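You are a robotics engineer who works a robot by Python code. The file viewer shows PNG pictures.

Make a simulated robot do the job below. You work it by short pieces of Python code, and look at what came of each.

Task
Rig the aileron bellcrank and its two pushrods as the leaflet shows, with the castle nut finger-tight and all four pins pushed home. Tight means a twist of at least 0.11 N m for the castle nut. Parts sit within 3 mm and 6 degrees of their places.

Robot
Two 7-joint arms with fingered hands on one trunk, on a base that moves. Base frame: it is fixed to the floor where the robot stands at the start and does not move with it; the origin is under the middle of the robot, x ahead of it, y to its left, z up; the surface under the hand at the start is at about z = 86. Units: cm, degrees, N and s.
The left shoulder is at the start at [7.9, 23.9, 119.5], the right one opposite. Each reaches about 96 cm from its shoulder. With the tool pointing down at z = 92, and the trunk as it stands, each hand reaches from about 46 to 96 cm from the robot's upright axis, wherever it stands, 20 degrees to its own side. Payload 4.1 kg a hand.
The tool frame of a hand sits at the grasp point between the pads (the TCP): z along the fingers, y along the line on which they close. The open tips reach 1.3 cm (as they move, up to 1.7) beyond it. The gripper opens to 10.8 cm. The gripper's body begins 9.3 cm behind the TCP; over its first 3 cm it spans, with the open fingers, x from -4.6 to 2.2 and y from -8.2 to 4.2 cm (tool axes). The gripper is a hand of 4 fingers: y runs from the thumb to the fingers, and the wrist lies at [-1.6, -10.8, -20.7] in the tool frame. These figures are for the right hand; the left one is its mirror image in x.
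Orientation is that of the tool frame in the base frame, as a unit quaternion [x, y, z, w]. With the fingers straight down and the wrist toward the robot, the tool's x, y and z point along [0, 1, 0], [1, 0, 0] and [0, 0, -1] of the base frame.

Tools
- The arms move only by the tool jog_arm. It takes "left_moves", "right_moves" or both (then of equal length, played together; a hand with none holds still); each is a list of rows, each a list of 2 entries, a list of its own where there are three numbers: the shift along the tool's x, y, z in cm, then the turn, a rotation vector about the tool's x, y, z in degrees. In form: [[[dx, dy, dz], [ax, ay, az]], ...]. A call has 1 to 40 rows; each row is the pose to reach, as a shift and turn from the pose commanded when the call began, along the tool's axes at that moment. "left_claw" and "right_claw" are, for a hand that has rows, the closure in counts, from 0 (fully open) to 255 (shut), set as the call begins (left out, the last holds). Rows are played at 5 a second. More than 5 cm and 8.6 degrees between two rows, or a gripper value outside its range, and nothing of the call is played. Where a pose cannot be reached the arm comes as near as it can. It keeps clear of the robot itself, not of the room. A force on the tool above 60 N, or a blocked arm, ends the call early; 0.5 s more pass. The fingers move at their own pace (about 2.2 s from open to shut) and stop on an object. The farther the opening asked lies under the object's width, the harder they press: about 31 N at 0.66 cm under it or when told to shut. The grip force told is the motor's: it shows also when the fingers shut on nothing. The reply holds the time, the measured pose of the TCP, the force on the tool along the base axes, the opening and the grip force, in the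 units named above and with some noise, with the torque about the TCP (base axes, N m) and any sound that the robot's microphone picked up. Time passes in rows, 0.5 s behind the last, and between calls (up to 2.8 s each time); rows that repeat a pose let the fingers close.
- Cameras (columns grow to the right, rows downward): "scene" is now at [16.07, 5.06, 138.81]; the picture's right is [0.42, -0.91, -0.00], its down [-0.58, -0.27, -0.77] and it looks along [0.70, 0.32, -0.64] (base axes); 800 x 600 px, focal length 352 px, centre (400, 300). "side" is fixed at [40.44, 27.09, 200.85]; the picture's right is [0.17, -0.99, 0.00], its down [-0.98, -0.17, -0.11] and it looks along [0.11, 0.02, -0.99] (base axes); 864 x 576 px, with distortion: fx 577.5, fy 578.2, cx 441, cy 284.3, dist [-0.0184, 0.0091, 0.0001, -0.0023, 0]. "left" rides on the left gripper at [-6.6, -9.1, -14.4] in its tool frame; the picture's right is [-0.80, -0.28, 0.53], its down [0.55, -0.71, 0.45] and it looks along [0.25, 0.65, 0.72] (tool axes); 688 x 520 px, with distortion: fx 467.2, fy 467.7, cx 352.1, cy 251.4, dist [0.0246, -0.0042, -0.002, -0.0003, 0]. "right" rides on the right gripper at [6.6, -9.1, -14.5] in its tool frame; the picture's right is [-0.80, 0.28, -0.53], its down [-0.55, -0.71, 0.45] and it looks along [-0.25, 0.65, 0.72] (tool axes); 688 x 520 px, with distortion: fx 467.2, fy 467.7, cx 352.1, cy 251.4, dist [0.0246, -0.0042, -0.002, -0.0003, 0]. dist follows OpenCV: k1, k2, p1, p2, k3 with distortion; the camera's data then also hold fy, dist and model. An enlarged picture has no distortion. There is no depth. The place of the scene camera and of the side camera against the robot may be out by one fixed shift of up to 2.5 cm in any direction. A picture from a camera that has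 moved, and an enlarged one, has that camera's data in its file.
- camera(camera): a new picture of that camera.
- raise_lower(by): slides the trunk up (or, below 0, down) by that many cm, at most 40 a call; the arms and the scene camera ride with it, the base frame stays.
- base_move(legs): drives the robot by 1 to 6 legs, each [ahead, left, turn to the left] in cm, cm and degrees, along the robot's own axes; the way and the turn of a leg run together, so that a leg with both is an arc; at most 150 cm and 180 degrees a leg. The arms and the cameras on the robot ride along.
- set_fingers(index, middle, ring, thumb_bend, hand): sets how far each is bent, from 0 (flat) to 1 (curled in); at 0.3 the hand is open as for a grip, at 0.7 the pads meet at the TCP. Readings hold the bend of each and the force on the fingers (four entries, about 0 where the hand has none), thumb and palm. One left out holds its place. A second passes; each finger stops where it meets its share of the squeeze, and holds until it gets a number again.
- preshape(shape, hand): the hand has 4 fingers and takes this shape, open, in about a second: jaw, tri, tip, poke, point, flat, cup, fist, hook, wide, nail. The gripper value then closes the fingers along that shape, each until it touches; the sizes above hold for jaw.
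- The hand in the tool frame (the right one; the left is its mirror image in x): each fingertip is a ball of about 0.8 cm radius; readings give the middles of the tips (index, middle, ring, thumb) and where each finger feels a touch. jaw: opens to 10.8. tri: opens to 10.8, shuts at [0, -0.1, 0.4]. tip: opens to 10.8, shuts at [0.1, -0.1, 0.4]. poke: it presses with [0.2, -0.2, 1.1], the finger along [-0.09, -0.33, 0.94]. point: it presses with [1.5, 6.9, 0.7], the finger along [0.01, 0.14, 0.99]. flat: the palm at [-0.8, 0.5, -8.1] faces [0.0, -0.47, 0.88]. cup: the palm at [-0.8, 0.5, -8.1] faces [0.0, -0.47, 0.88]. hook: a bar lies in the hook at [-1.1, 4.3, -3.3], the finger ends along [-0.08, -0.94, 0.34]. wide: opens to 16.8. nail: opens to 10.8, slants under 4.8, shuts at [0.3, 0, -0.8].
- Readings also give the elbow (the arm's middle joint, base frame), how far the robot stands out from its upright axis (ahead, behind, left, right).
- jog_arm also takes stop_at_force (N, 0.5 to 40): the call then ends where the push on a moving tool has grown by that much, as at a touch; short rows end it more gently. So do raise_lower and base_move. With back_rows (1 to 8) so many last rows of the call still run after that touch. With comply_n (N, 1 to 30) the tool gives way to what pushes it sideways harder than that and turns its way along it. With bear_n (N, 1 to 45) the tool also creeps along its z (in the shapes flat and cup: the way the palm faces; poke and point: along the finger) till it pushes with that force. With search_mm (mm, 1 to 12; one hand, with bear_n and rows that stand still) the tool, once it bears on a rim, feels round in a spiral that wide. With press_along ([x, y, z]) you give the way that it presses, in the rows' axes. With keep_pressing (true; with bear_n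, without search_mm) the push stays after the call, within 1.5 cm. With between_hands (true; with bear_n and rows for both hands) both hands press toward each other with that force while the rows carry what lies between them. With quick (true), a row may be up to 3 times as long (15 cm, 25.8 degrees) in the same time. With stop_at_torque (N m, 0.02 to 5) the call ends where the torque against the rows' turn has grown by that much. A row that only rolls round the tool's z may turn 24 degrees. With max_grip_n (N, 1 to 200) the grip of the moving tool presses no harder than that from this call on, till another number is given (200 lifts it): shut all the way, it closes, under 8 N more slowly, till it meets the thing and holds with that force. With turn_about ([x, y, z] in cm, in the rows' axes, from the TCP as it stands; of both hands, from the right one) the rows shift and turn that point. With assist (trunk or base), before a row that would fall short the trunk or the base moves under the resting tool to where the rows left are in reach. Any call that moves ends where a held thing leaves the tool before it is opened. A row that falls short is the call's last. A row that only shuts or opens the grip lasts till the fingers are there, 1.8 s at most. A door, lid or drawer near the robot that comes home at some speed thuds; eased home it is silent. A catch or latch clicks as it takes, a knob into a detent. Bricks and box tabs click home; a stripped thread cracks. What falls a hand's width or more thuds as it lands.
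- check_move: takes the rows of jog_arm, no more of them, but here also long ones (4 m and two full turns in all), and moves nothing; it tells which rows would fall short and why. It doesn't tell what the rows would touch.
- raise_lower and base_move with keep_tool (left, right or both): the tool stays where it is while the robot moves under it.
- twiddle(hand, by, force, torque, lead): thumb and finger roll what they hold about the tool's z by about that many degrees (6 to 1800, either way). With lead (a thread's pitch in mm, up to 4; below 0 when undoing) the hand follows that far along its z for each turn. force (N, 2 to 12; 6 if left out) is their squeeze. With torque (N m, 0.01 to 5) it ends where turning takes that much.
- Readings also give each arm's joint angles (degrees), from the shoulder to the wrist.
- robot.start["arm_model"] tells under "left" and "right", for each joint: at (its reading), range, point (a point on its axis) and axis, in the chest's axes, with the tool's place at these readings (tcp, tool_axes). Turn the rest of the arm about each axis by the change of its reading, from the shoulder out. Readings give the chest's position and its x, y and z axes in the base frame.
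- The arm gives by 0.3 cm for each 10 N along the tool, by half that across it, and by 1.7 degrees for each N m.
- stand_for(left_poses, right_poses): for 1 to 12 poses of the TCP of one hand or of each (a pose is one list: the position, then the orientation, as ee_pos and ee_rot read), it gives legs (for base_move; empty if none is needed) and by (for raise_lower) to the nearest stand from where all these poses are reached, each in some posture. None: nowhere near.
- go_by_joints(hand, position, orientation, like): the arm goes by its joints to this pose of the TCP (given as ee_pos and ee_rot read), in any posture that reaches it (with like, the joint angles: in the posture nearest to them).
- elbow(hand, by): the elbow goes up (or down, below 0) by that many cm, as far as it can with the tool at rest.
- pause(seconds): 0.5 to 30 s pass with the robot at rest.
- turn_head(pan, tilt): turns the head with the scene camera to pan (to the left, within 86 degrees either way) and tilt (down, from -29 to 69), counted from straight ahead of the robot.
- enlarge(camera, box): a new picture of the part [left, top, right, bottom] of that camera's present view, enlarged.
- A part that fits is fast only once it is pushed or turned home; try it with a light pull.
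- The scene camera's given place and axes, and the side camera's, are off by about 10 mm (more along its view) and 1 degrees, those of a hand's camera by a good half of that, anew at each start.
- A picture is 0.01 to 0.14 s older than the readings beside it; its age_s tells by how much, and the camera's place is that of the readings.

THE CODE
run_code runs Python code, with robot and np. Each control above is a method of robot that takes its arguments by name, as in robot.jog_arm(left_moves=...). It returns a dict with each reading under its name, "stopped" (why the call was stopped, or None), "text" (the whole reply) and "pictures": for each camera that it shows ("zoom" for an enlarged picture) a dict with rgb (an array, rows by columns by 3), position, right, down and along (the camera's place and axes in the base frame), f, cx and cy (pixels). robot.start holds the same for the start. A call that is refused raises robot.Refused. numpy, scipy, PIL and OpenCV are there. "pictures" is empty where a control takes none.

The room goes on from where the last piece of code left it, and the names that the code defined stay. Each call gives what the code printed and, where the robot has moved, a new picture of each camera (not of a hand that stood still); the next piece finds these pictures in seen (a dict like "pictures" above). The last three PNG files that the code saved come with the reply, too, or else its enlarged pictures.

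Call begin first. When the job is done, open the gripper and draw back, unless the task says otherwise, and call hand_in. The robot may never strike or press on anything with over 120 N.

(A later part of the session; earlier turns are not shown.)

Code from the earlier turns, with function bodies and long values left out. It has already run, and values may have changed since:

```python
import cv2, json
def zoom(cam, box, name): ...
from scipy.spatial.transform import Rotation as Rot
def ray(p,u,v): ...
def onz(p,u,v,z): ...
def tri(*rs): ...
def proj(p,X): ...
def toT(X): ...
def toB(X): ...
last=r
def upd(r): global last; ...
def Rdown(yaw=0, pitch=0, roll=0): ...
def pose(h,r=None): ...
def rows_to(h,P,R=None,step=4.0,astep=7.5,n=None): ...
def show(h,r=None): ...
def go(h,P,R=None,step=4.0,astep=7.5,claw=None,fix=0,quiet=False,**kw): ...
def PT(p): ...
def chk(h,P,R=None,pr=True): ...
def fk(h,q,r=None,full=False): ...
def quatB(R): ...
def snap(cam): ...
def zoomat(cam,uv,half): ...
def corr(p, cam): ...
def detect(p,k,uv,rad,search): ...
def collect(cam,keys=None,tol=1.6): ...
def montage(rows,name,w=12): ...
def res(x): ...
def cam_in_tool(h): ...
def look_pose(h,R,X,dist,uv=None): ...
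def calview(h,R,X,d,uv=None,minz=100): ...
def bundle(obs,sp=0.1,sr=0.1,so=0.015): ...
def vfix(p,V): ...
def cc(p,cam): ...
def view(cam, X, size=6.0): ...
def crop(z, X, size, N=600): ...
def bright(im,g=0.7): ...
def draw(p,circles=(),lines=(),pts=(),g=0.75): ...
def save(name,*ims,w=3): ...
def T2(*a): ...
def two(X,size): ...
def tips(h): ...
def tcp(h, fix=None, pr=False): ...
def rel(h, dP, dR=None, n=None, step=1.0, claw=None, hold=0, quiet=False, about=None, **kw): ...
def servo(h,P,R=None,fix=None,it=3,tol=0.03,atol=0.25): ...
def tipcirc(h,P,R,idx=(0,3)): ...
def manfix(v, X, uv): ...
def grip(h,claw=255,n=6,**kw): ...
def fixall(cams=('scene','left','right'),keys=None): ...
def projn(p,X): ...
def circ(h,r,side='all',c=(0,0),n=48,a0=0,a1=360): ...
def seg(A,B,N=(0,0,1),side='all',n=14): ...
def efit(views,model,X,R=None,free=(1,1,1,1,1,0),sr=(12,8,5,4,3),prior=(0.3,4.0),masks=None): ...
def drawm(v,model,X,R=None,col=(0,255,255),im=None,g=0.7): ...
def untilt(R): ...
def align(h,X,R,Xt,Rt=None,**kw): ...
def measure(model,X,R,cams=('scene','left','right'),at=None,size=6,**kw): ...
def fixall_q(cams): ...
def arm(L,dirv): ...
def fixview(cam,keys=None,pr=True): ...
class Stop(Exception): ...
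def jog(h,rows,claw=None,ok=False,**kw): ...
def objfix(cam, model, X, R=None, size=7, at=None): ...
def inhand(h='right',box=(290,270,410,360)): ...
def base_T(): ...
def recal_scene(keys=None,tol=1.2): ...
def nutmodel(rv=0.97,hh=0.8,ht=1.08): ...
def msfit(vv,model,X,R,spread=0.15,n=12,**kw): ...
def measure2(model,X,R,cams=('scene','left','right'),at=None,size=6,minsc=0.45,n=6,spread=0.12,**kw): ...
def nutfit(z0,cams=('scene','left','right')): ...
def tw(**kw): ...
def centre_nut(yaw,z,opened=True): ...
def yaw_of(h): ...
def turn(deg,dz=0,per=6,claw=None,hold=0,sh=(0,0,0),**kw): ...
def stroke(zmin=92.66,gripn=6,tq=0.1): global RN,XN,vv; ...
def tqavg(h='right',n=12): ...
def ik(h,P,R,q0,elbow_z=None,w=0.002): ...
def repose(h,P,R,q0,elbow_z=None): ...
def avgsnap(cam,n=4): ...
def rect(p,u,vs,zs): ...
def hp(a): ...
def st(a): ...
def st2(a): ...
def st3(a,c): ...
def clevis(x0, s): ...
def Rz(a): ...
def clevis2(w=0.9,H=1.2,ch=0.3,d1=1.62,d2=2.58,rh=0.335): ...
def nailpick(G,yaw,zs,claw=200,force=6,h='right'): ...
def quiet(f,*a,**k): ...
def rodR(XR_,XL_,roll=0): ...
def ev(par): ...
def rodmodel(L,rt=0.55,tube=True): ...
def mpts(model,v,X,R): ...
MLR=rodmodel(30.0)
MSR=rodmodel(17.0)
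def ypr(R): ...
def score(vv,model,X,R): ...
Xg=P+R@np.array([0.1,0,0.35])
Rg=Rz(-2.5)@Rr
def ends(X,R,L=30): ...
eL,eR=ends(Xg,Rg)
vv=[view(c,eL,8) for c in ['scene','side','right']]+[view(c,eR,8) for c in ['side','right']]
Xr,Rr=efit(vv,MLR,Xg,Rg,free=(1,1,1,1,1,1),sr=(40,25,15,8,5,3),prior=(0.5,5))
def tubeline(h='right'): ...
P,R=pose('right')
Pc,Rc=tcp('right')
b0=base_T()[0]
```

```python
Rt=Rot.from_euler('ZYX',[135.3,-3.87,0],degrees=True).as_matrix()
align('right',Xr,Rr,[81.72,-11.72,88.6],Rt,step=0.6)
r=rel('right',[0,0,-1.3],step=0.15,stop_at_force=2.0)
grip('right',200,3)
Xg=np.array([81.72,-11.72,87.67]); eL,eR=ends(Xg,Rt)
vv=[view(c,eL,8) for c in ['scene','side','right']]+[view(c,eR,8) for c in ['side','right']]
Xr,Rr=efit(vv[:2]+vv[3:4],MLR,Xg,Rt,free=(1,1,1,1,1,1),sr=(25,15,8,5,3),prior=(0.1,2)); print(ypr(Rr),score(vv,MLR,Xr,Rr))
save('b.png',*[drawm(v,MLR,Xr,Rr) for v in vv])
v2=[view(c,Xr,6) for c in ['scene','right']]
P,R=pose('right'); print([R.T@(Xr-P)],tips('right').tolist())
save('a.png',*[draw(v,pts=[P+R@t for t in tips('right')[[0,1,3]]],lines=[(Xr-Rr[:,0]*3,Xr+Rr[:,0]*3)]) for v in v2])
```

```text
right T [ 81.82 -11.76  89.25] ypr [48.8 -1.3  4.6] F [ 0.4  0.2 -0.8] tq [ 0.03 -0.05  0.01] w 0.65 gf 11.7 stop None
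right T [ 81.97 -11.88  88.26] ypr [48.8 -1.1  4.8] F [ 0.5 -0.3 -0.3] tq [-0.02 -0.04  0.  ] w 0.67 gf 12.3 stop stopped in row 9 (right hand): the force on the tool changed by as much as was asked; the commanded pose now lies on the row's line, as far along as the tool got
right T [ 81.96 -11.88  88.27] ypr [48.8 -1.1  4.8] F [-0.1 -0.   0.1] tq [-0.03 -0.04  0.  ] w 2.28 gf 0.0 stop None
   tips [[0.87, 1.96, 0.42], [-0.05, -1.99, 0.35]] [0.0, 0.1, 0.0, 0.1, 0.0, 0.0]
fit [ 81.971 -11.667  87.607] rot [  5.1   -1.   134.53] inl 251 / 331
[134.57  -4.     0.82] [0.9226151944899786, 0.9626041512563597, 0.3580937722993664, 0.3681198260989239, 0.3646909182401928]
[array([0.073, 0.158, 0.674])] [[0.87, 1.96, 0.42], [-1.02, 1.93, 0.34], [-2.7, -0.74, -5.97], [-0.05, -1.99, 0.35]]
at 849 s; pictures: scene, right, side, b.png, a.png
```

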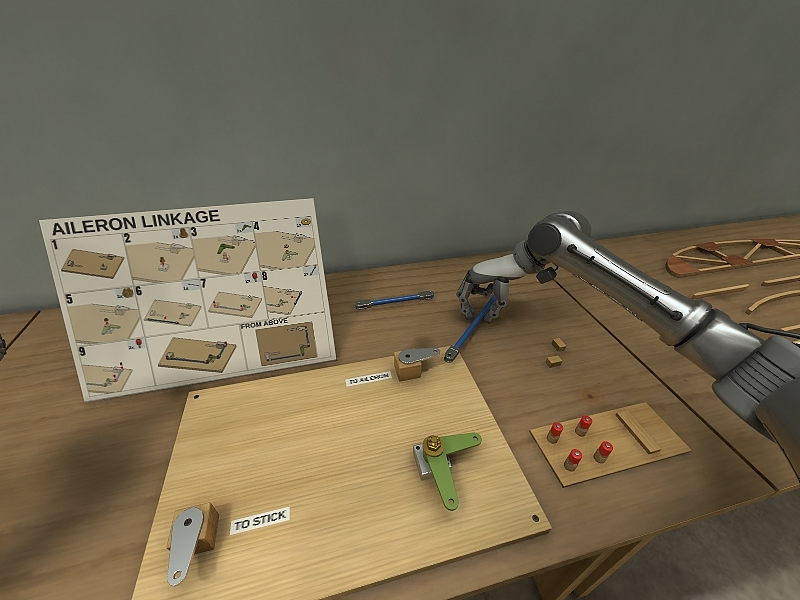

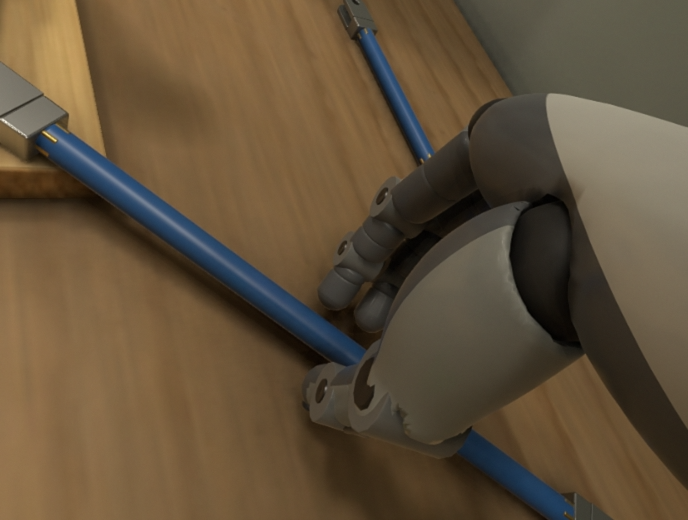

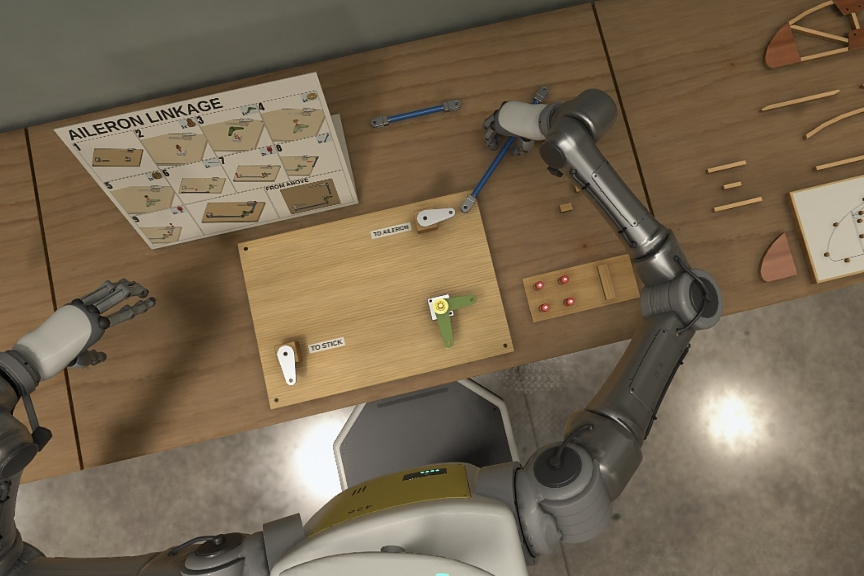

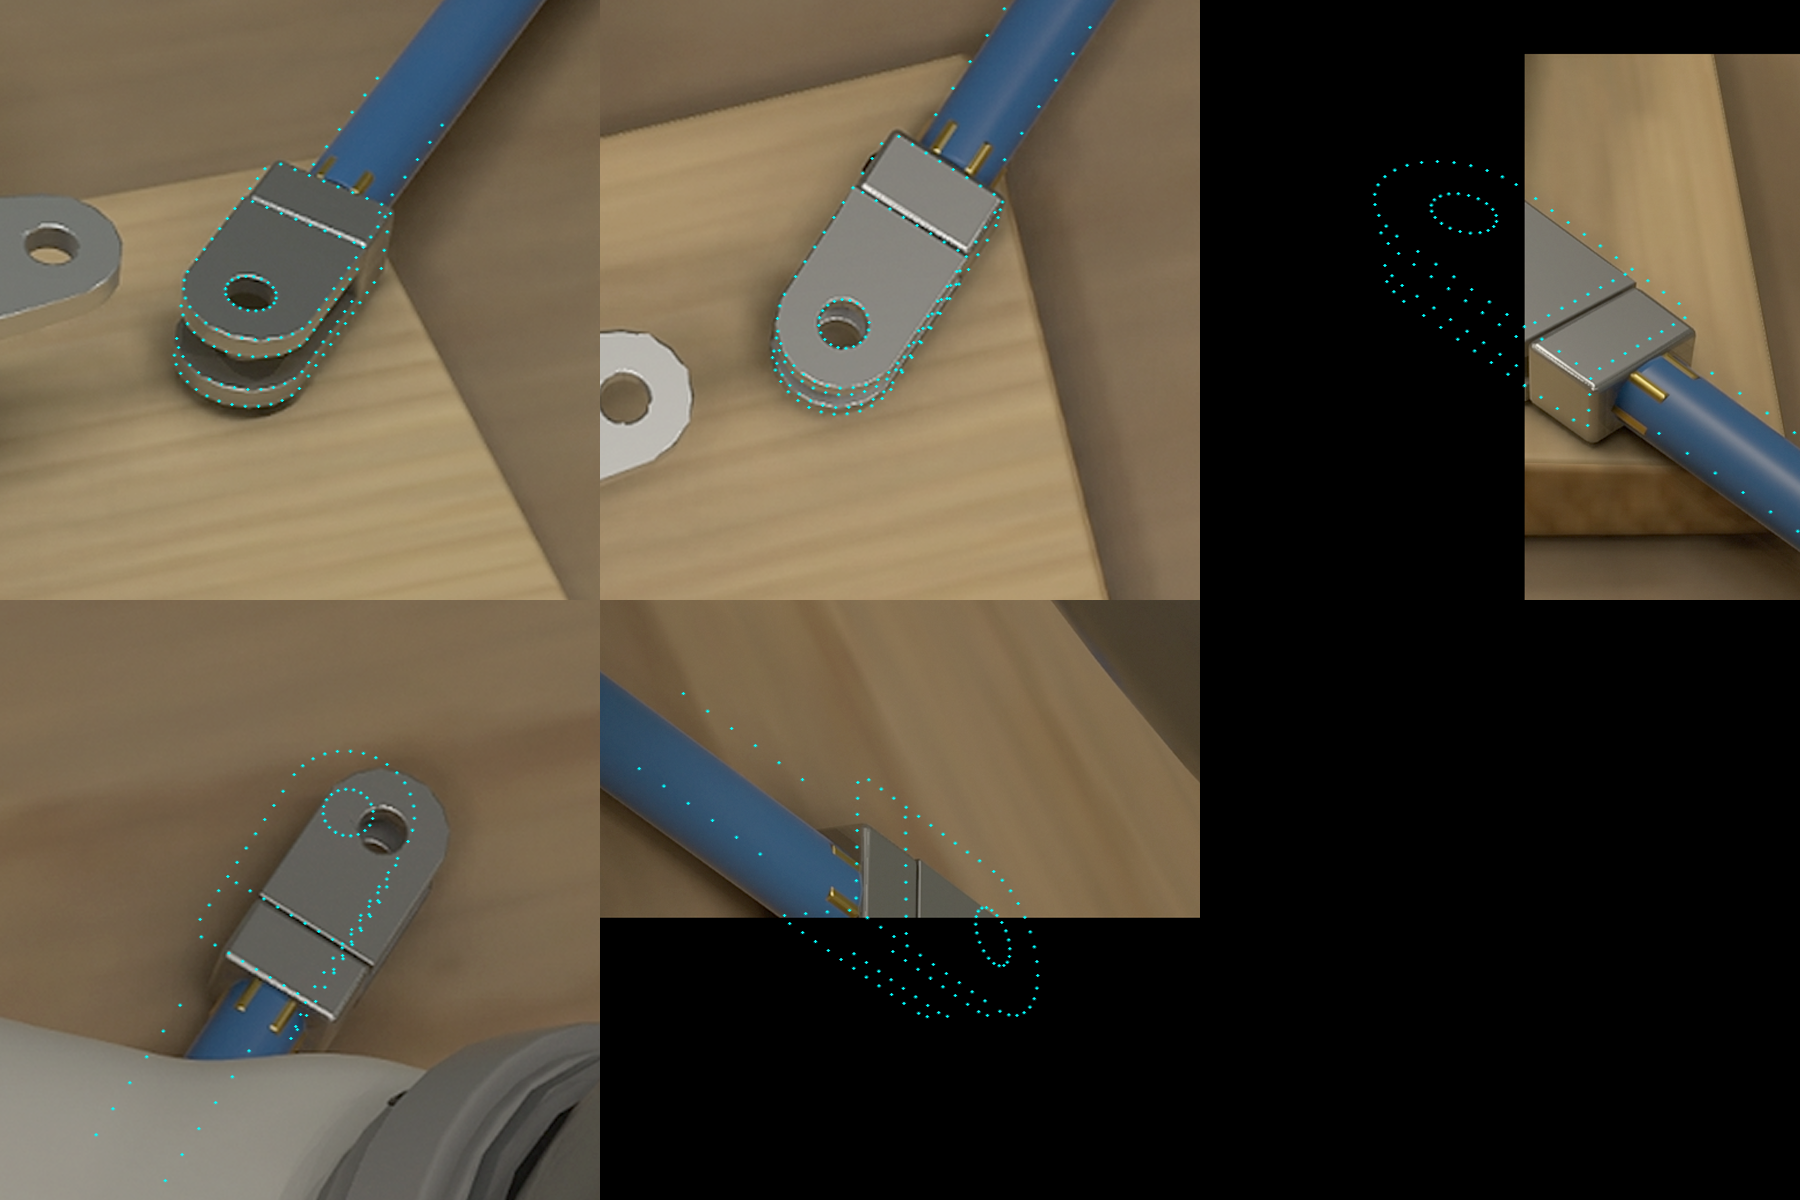

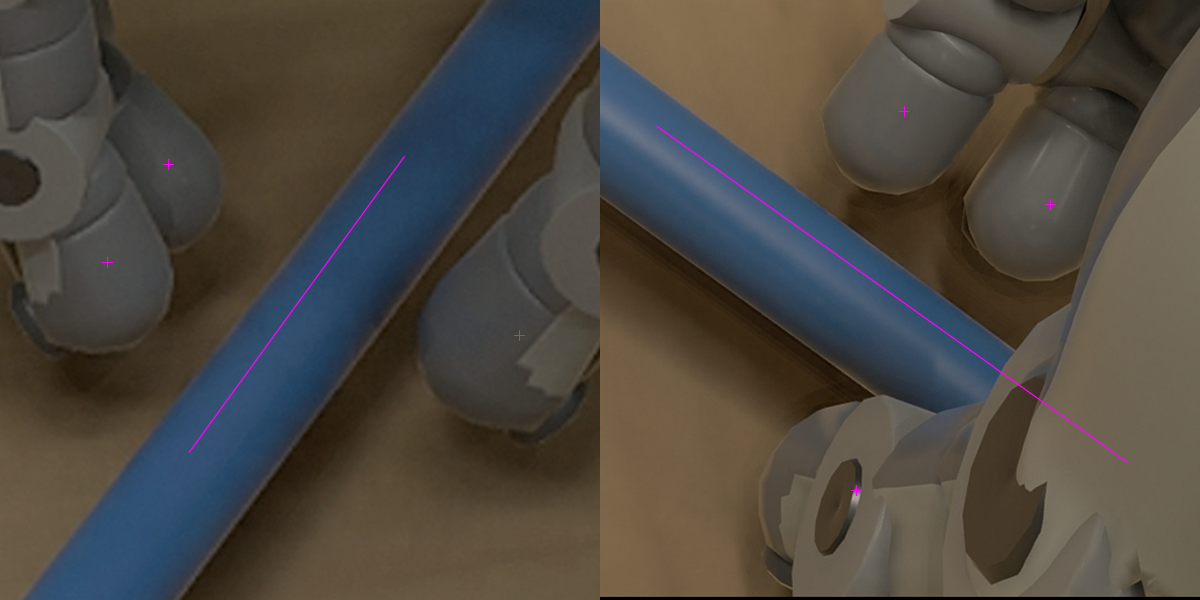

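```python
def rodfit(vv,X,R,M=None,L=30,n=10,sp=0.35,free=(1,1,1,1,1,1),pr=True,sr=(20,12,8,5,3)):
    M=M or (MLR if L>20 else MSR); best=None; rng=np.random.default_rng(1)
    for i in range(n):
        if i==0: X0,R0_=X,R
        else:
            if best is not None and i>=n//2: Xb,Rb=best[1],best[2]
            else: Xb,Rb=X,R
            a=Xb+Rb[:,0]*L/2+rng.uniform(-1,1,3)*sp*[1,1,.6]; b=Xb-Rb[:,0]*L/2+rng.uniform(-1,1,3)*sp*[1,1,.6]
            X0=(a+b)/2; R0_=rodR(b,a,ypr(R)[2])
        X1,R1=quiet(efit,vv,M,X0,R0_,free=free,sr=sr,prior=(0.5,3))
        sc=score(vv,M,X1,R1)
        if best is None or sum(sc)>sum(best[0]): best=(sc,X1,R1)
    sc,X1,R1=best
    if pr: print('rod',X1.round(3),ypr(R1),'L',(X1+R1[:,0]*L/2).round(3),'R',(X1-R1[:,0]*L/2).round(3),np.round(sc,2))
    return X1,R1
Xr,Rr=rodfit(vv,Xr,Rr)
save('b.png',*[drawm(v,MLR,Xr,Rr) for v in vv])
for a,b in [((103,285),(291,124)),((155,183),(432,213)),((498,351),(240,488))]:
    Bc=T2(v2[0],a,v2[1],b); print('   tool',R.T@(Bc-P),'rod',Rr.T@(Bc-Xr))
```

```text
rod [ 81.87  -11.886  87.473] [133.53  -4.11  -0.12] L [71.565 -1.039 88.549] R [ 92.174 -22.733  86.397] [0.94 0.92 0.79 0.91 0.79]
[82.573 -9.803 87.659] [0.007 0.007]
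   tool [0.845 1.958 0.722] rod [ 1.036 -1.945  0.108]
[ 84.004 -11.006  87.568] [0.042 0.042]
   tool [-1.025  1.992  0.657] rod [-0.823 -2.154  0.15 ]
[ 80.713 -13.258  87.611] [0.048 0.048]
   tool [-0.023 -1.867  0.623] rod [-0.188  1.783  0.156]
at 849 s; pictures: b.png
```

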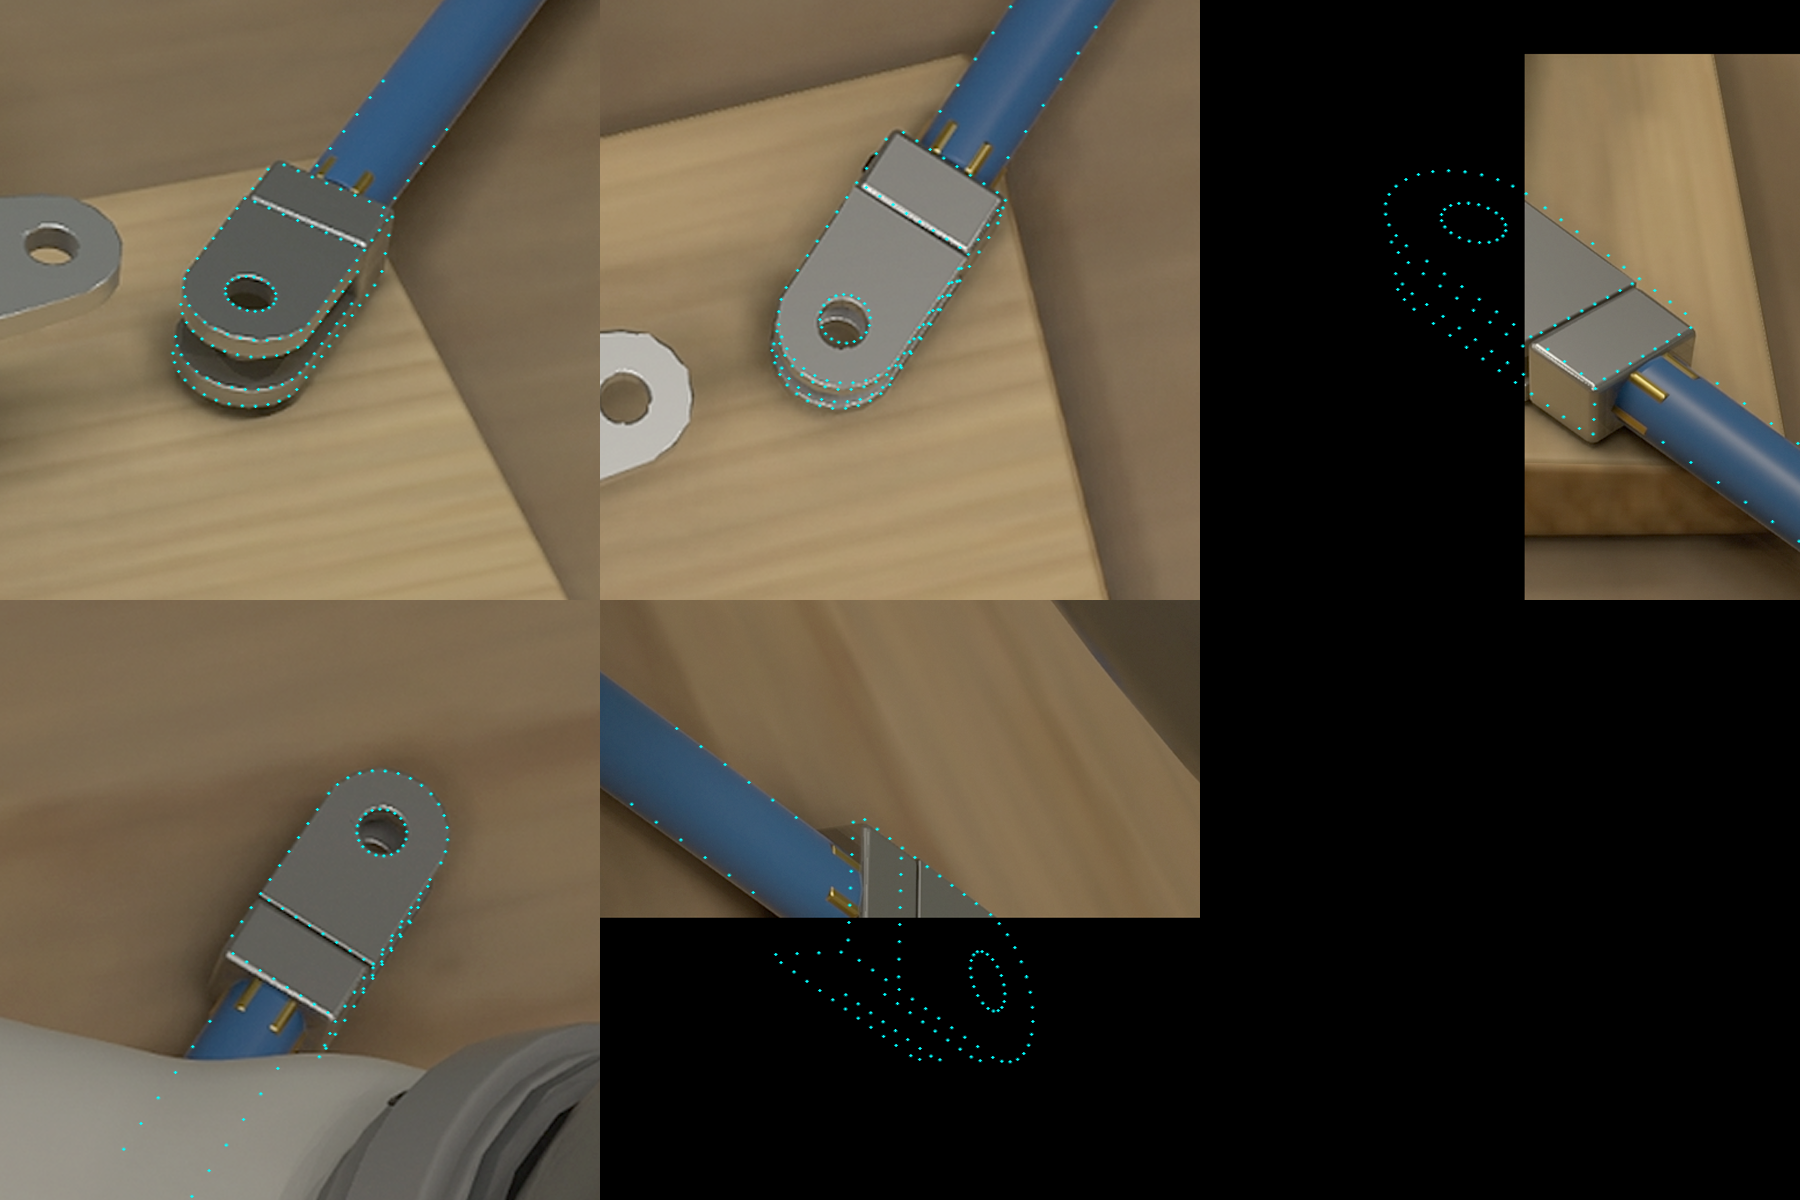

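```python
rel('right',R@np.array([0.0,-0.04,0.17]),n=1,hold=1)
v2=[view(c,Xr,6) for c in ['scene','right']]
xs=np.linspace(1.5,3.5,10); MT=[dict(P=np.c_[xs,0*xs,0*xs],side='sil',r=0.55)]
Xt,_=efit(v2,MT,Xr,Rr,free=(1,1,1,0,0,0),sr=(25,15,8,5,3))
P,R=pose('right'); print(R.T@(Xt-P))
save('a.png',*[drawm(v,MT,Xt,Rr) for v in v2])
```

```text
right T [ 81.94 -11.79  87.96] ypr [48.8 -1.1  4.8] F [-0.1  0.3  0.4] tq [-0.02  0.01  0.  ] w 2.28 gf 0.0 stop None
fit [ 81.726 -12.039  88.04 ] rot [  4.73  -2.2  133.46] inl 33 / 45
[ 0.004 -0.33  -0.087]
at 849 s; pictures: scene, side, a.png
```

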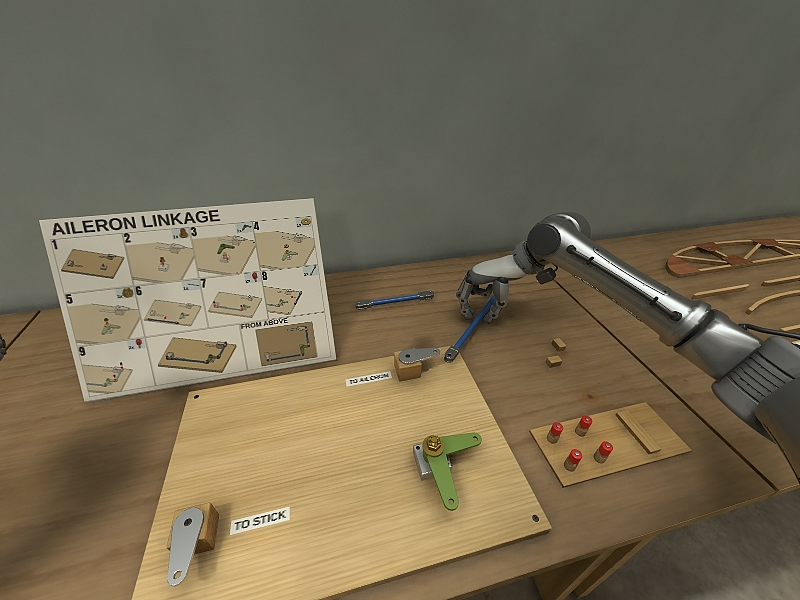

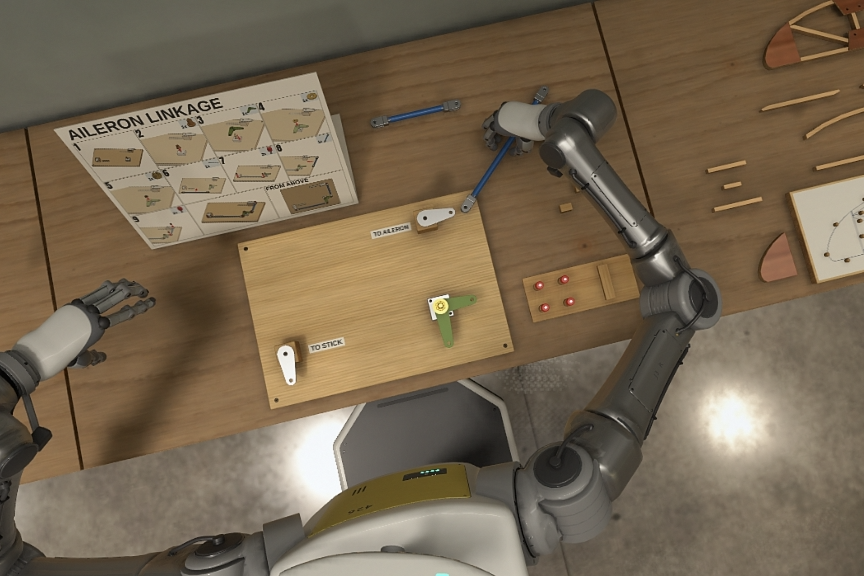

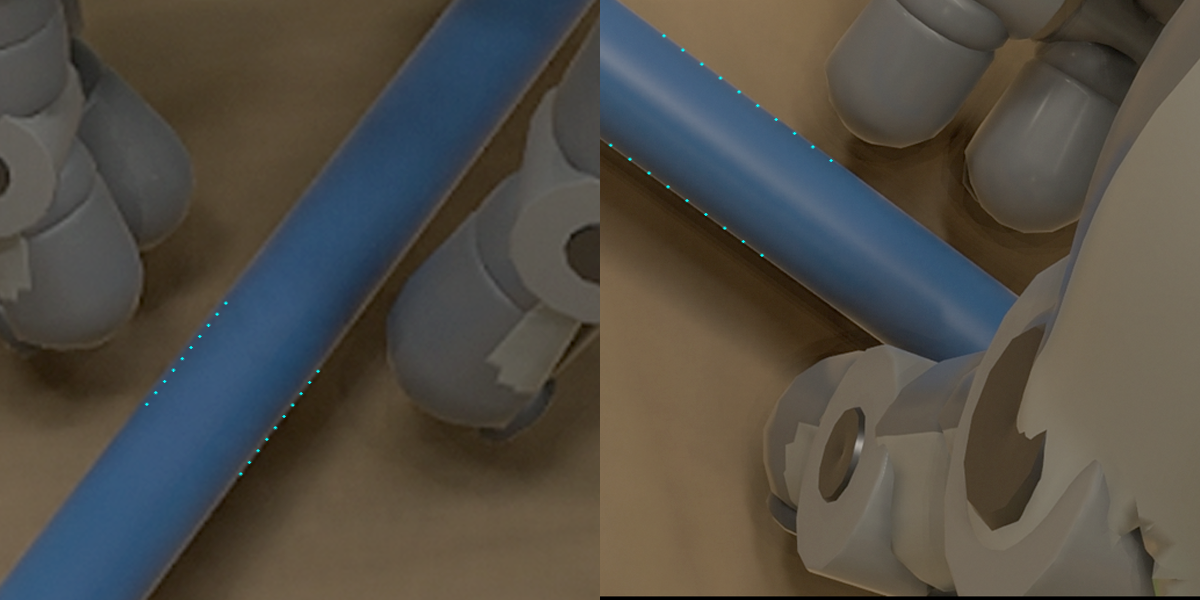

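```python
for a,b in [((73,280),(294,79)),((125,178),(436,163)),((467,347),(243,443))]:
    Bc=T2(v2[0],a,v2[1],b); print('   tool',R.T@(Bc-P),'rod',Rr.T@(Bc-Xt))
```

```text
[82.498 -9.656 87.714] [0.051 0.051]
   tool [0.957 1.966 0.366] rod [ 1.17  -2.201 -0.416]
[ 83.908 -10.832  87.669] [0.038 0.038]
   tool [-0.876  2.007  0.258] rod [-0.652 -2.412 -0.331]
[ 80.672 -13.107  87.618] [0.007 0.007]
   tool [ 0.062 -1.836  0.313] rod [-0.078  1.501 -0.415]
at 849 s; pictures: none, as the robot has not moved
```

```python
v3=[view(c,Xr,7) for c in ['scene','side']]
eL,eR=ends(Xr,Rr)
vv=[view(c,eL,8) for c in ['scene','side']]+[view(c,eR,8) for c in ['side']]
Xr,Rr=rodfit(vv,Xr+[0,0,0.2],Rr,n=4,sp=0.1)
P,R=pose('right')
save('a.png',*[draw(v,pts=[P+R@t for t in tips('right')[[0,1,3]]],lines=[(Xr-Rr[:,0]*3,Xr+Rr[:,0]*3)]) for v in v3])
```

```text
rod [ 81.79  -11.828  87.63 ] [133.55  -3.95  -0.47] L [71.48  -0.982 88.662] R [ 92.101 -22.674  86.597] [0.95 0.97 0.91]
at 849 s; pictures: a.png
```

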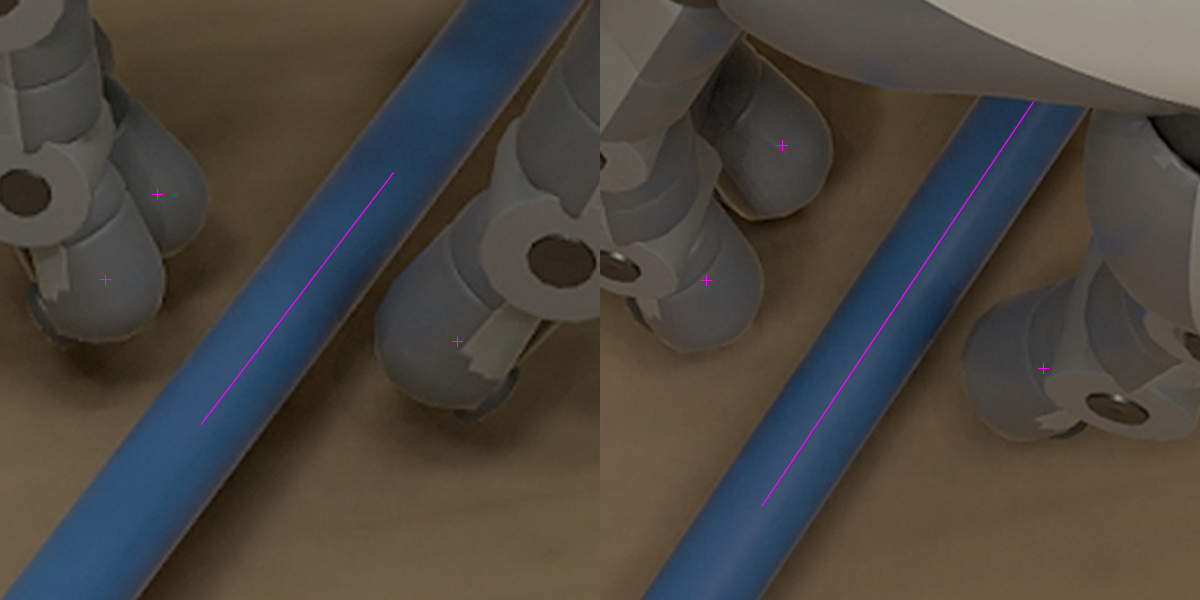

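```python
for a,b in [((108,285),(105,293)),((152,198),(175,157)),((444,340),(432,371))]:
    Bc=T2(v3[0],a,v3[1],b); print('   tool',R.T@(Bc-P),'rod',Rr.T@(Bc-Xr))
```

```text
[82.381 -9.656 87.721] [0.007 0.007]
   tool [1.046 1.888 0.365] rod [ 1.171 -1.925 -0.005]
[ 83.808 -10.841  87.662] [0.006 0.006]
   tool [-0.807  1.935  0.269] rod [-0.67  -2.143  0.061]
[ 80.643 -13.13   87.629] [0.021 0.021]
   tool [ 0.069 -1.872  0.301] rod [-0.153  1.728  0.024]
at 849 s; pictures: none, as the robot has not moved
```

```python
grip('right',255,7,max_grip_n=12); print(tips('right').tolist())
rel('right',[0.5,-0.7,1.2],n=4); print(tubeline())
rel('right',[1.0,-1.3,0.6],n=4,hold=1); print(tubeline())
for k in range(2):
    r=upd(robot.pause(seconds=2)); print(tubeline(),r['right_finger forces'],r['right_grip_width'])
Xg=Xr+[1.5,-2,1.8]; eL,eR=ends(Xg,Rr)
vv=[view(c,eL,8) for c in ['scene','side']]+[view(c,eR,8) for c in ['side']]+[view('right',eR,8)]
Xr,Rr=rodfit(vv,Xg,Rr)
v3=[view(c,Xr,7) for c in ['scene','side']]
save('b.png',*[drawm(v,MLR,Xr,Rr) for v in vv],*[draw(v,lines=[(Xr-Rr[:,0]*3,Xr+Rr[:,0]*3)]) for v in v3])
P,R=pose('right'); print(R.T@(Xr-P))
```

```text
right T [ 81.92 -11.83  87.94] ypr [48.8 -1.1  4.8] F [-0.   0.1  0.1] tq [ 0.   -0.02  0.02] w 0.5 gf 12.0 stop None
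   tips [[1.0, 0.92, 0.51], [-0.01, -1.33, 0.34]] [6.3, 5.1, 0.0, 0.0, 11.4, 0.0]
[[1.0, 0.92, 0.51], [-1.02, 0.79, 0.41], [-2.64, -0.43, -7.13], [-0.01, -1.33, 0.34]]
right T [ 82.32 -12.48  89.09] ypr [48.8 -1.1  4.8] F [-0.3  0.8 -1.2] tq [0.   0.01 0.02] w 0.49 gf 11.8 stop None
[163.5, 235.8, 301.9, 461.3]
right T [ 83.4  -13.7   89.78] ypr [48.8 -1.1  4.8] F [ 0.8 -0.5 -0.4] tq [-0.04 -0.01 -0.03] w 0.49 gf 12.2 stop None
[163.6, 236.0, 302.0, 461.2]
[166.0, 237.7, 303.0, 460.6] [6.0, 5.4, 0.0, 0.0, 11.3, 0.0] 0.48
[165.3, 237.2, 302.7, 460.9] [5.9, 5.3, 0.0, 0.1, 11.3, 0.1] 0.48
rod [ 83.147 -13.853  89.453] [135.01  -2.65  -1.49] L [72.55  -3.26  90.147] R [ 93.744 -24.447  88.758] [0.93 0.94 0.33 0.42]
[ 0.063 -0.291  0.308]
at 859 s; pictures: scene, right, side, b.png
```

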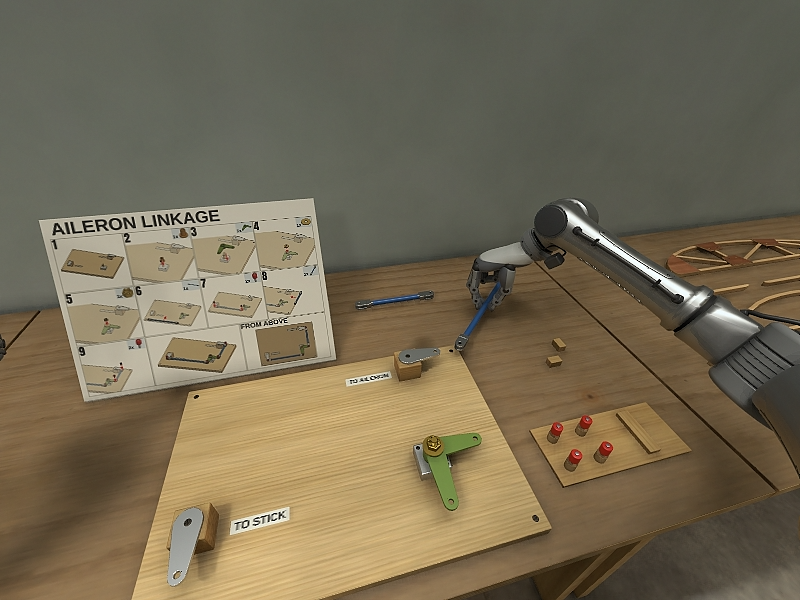

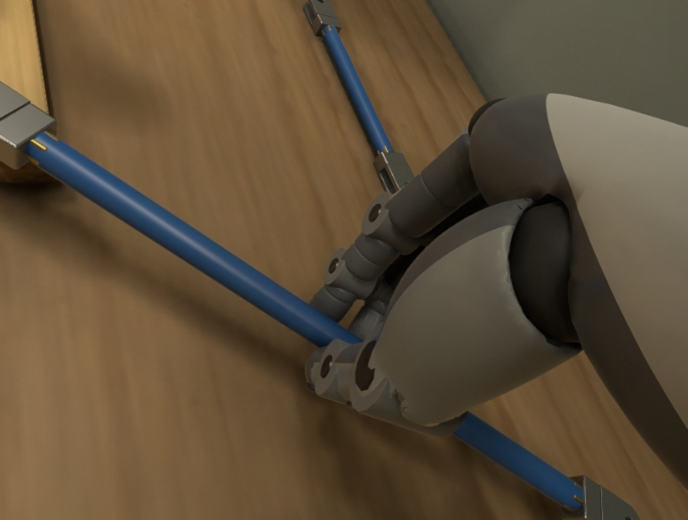

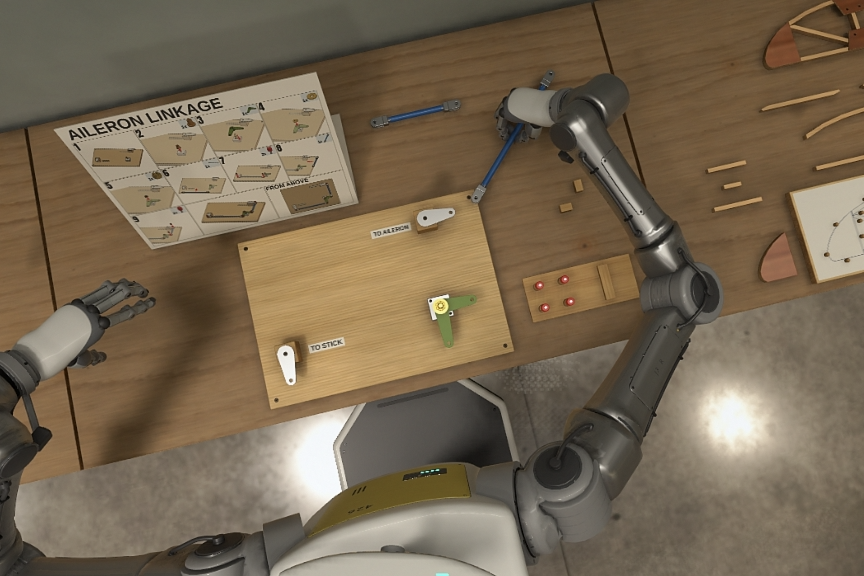

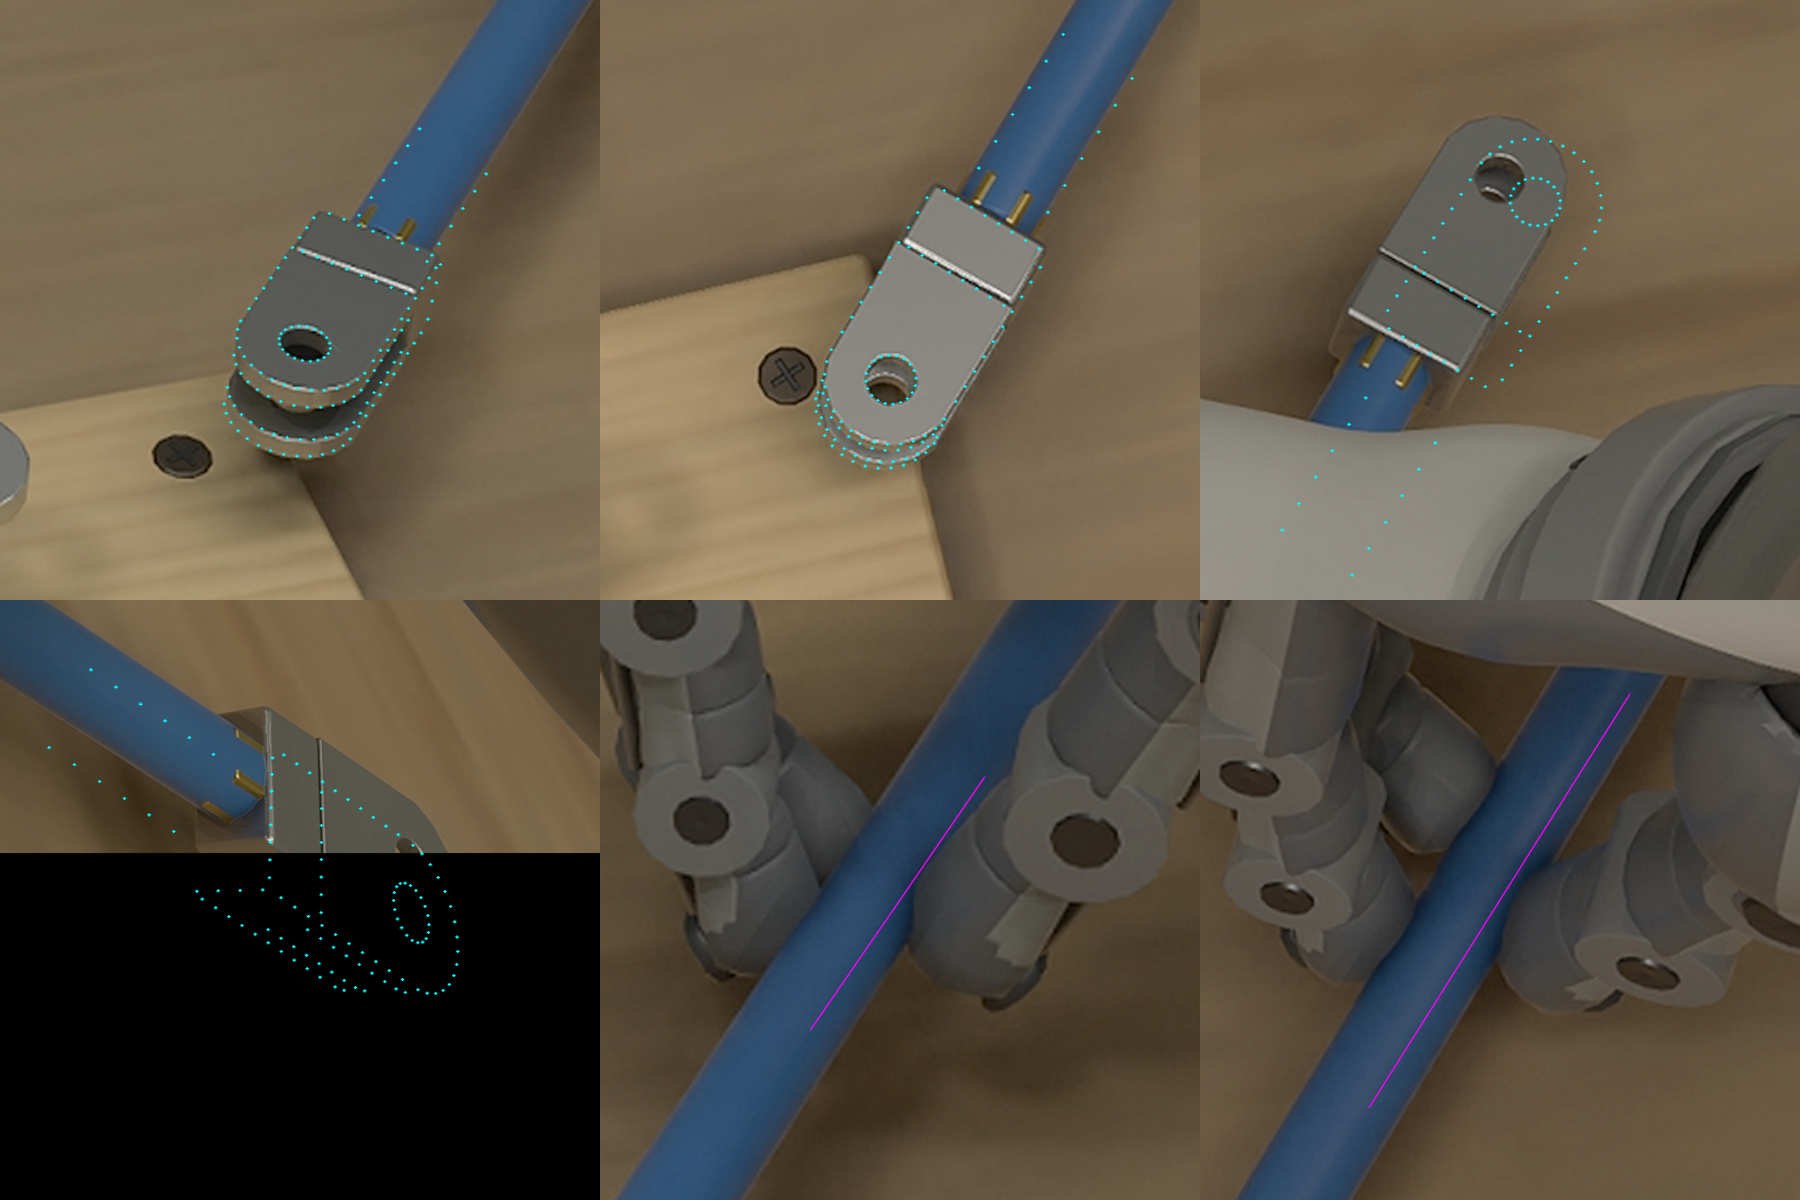

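```python
Xr,Rr=rodfit(vv,Xr,Rz(1.8)@Rr,n=10,sp=0.4)
P,R=pose('right'); GX,GR=R.T@(Xr-P),R.T@Rr; print(GX)
def rodpose(h='right'):
    P,R=pose(h); return P+R@GX,R@GR
def rodgo(X,Rt,h='right',**kw):
    Rh=Rt@GR.T; return go(h,np.array(X,float)-Rh@GX,Rh,**kw)
rodgo([80,-14,96],Rr,step=1.0); print(tubeline())
rodgo([69,-10,96],Rz(90),step=1.0,astep=3); print(tubeline())
rodgo([68.5,22.4,96],Rz(90),step=1.5,astep=3); print(tubeline(),last['right_finger forces'],last['right_joint angles'],toT(last['right_elbow']))
```

```text
rod [ 83.333 -13.665  89.469] [136.11  -2.59  -0.03] L [72.533 -3.278 90.146] R [ 94.132 -24.053  88.791] [0.97 0.94 0.91 0.97]
[ 0.049 -0.027  0.296]
right T [ 80.15 -13.94  96.23] ypr [48.7 -1.1  4.6] F [ 0.1 -0.1 -1.1] tq [0.02 0.01 0.  ] w 0.48 gf 11.9 stop None
[165.5, 237.3, 302.7, 460.7]
right T [ 68.76 -10.26  96.15] ypr [ 3.  -1.3  2.3] F [-0.   0.2 -1.4] tq [0.02 0.   0.  ] w 0.43 gf 11.9 stop None
[171.4, 241.1, 304.7, 457.5]
right T [68.67 22.53 96.57] ypr [ 2.7 -0.9  2.3] F [-0.3 -0.7 -1. ] tq [ 0.04 -0.02  0.  ] w 0.57 gf 12.4 stop None
[171.0, 240.8, 304.3, 456.6] [5.5, 4.4, 0.1, 0.1, 10.0, 0.0] [67.0, 33.5, -67.4, 130.4, 38.3, -103.9, 96.6] [ 58.663 -13.719 108.45 ]
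at 869 s; pictures: scene, right, side
```

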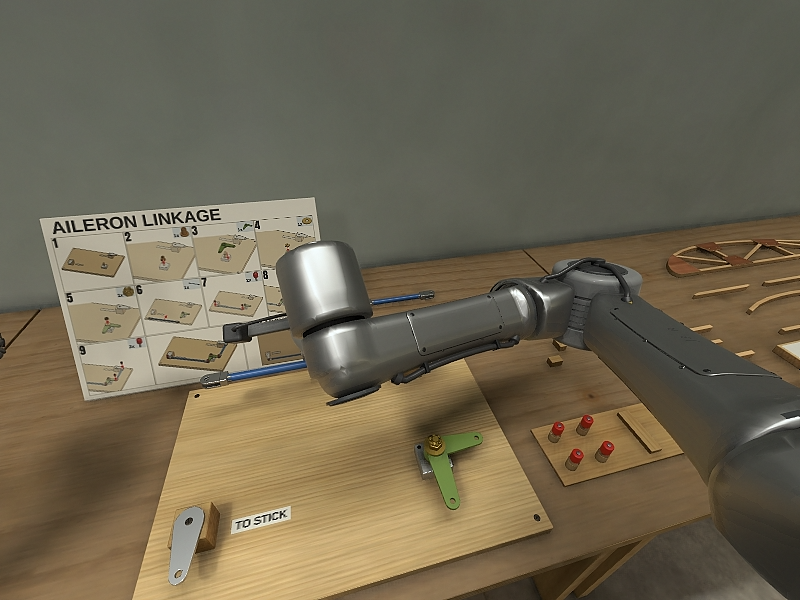

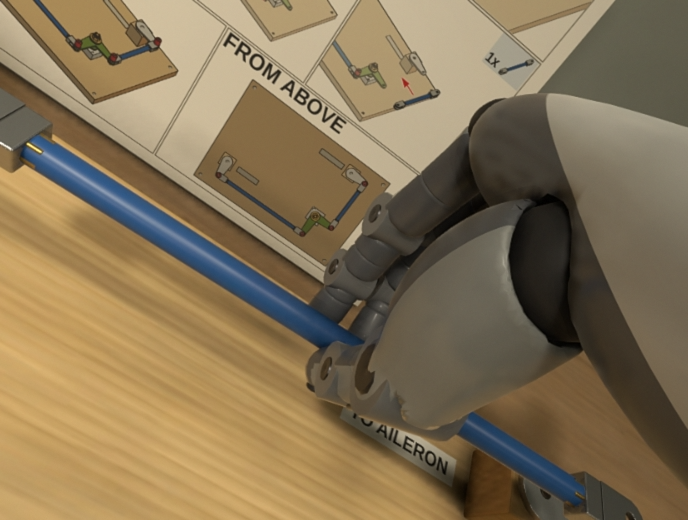

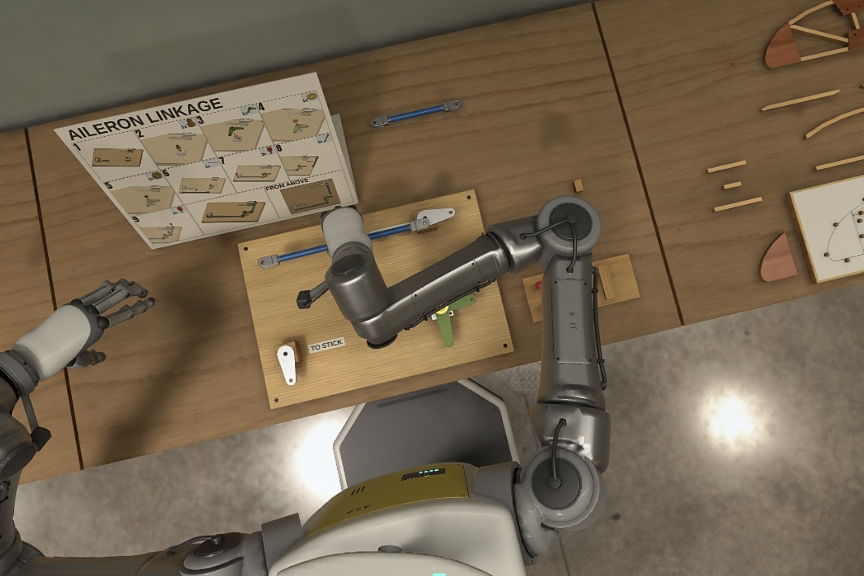

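```python
r=upd(robot.base_move(legs=[[-26,0.8,0]])); print(r['stopped'],base_T()); show('right'); show('left'); print(tubeline(),last['right_finger forces'])
print(snap('scene')['position'])
```

```text
None (array([-12.279,  22.324]), np.float64(0.010368577376059562))
right T [42.03 23.   96.43] ypr [ 2.3 -0.9  2.3] F [-0.3 -1.  -0.9] tq [ 0.01 -0.02  0.02] w 0.57 gf 12.5 stop None
left T [ 33.98  57.5  109.92] ypr [-50.6 -10.1  -0.1] F [ 0.9 -0.7 -0.3] tq [ 0.01 -0.    0.02] w 10.55 gf 0.0 stop None
[172.0, 241.7, 305.1, 457.1] [5.5, 4.4, 0.0, 0.0, 10.1, 0.0]
[  4.531  19.206 137.67 ]
at 872 s; pictures: scene, right, left, side
```

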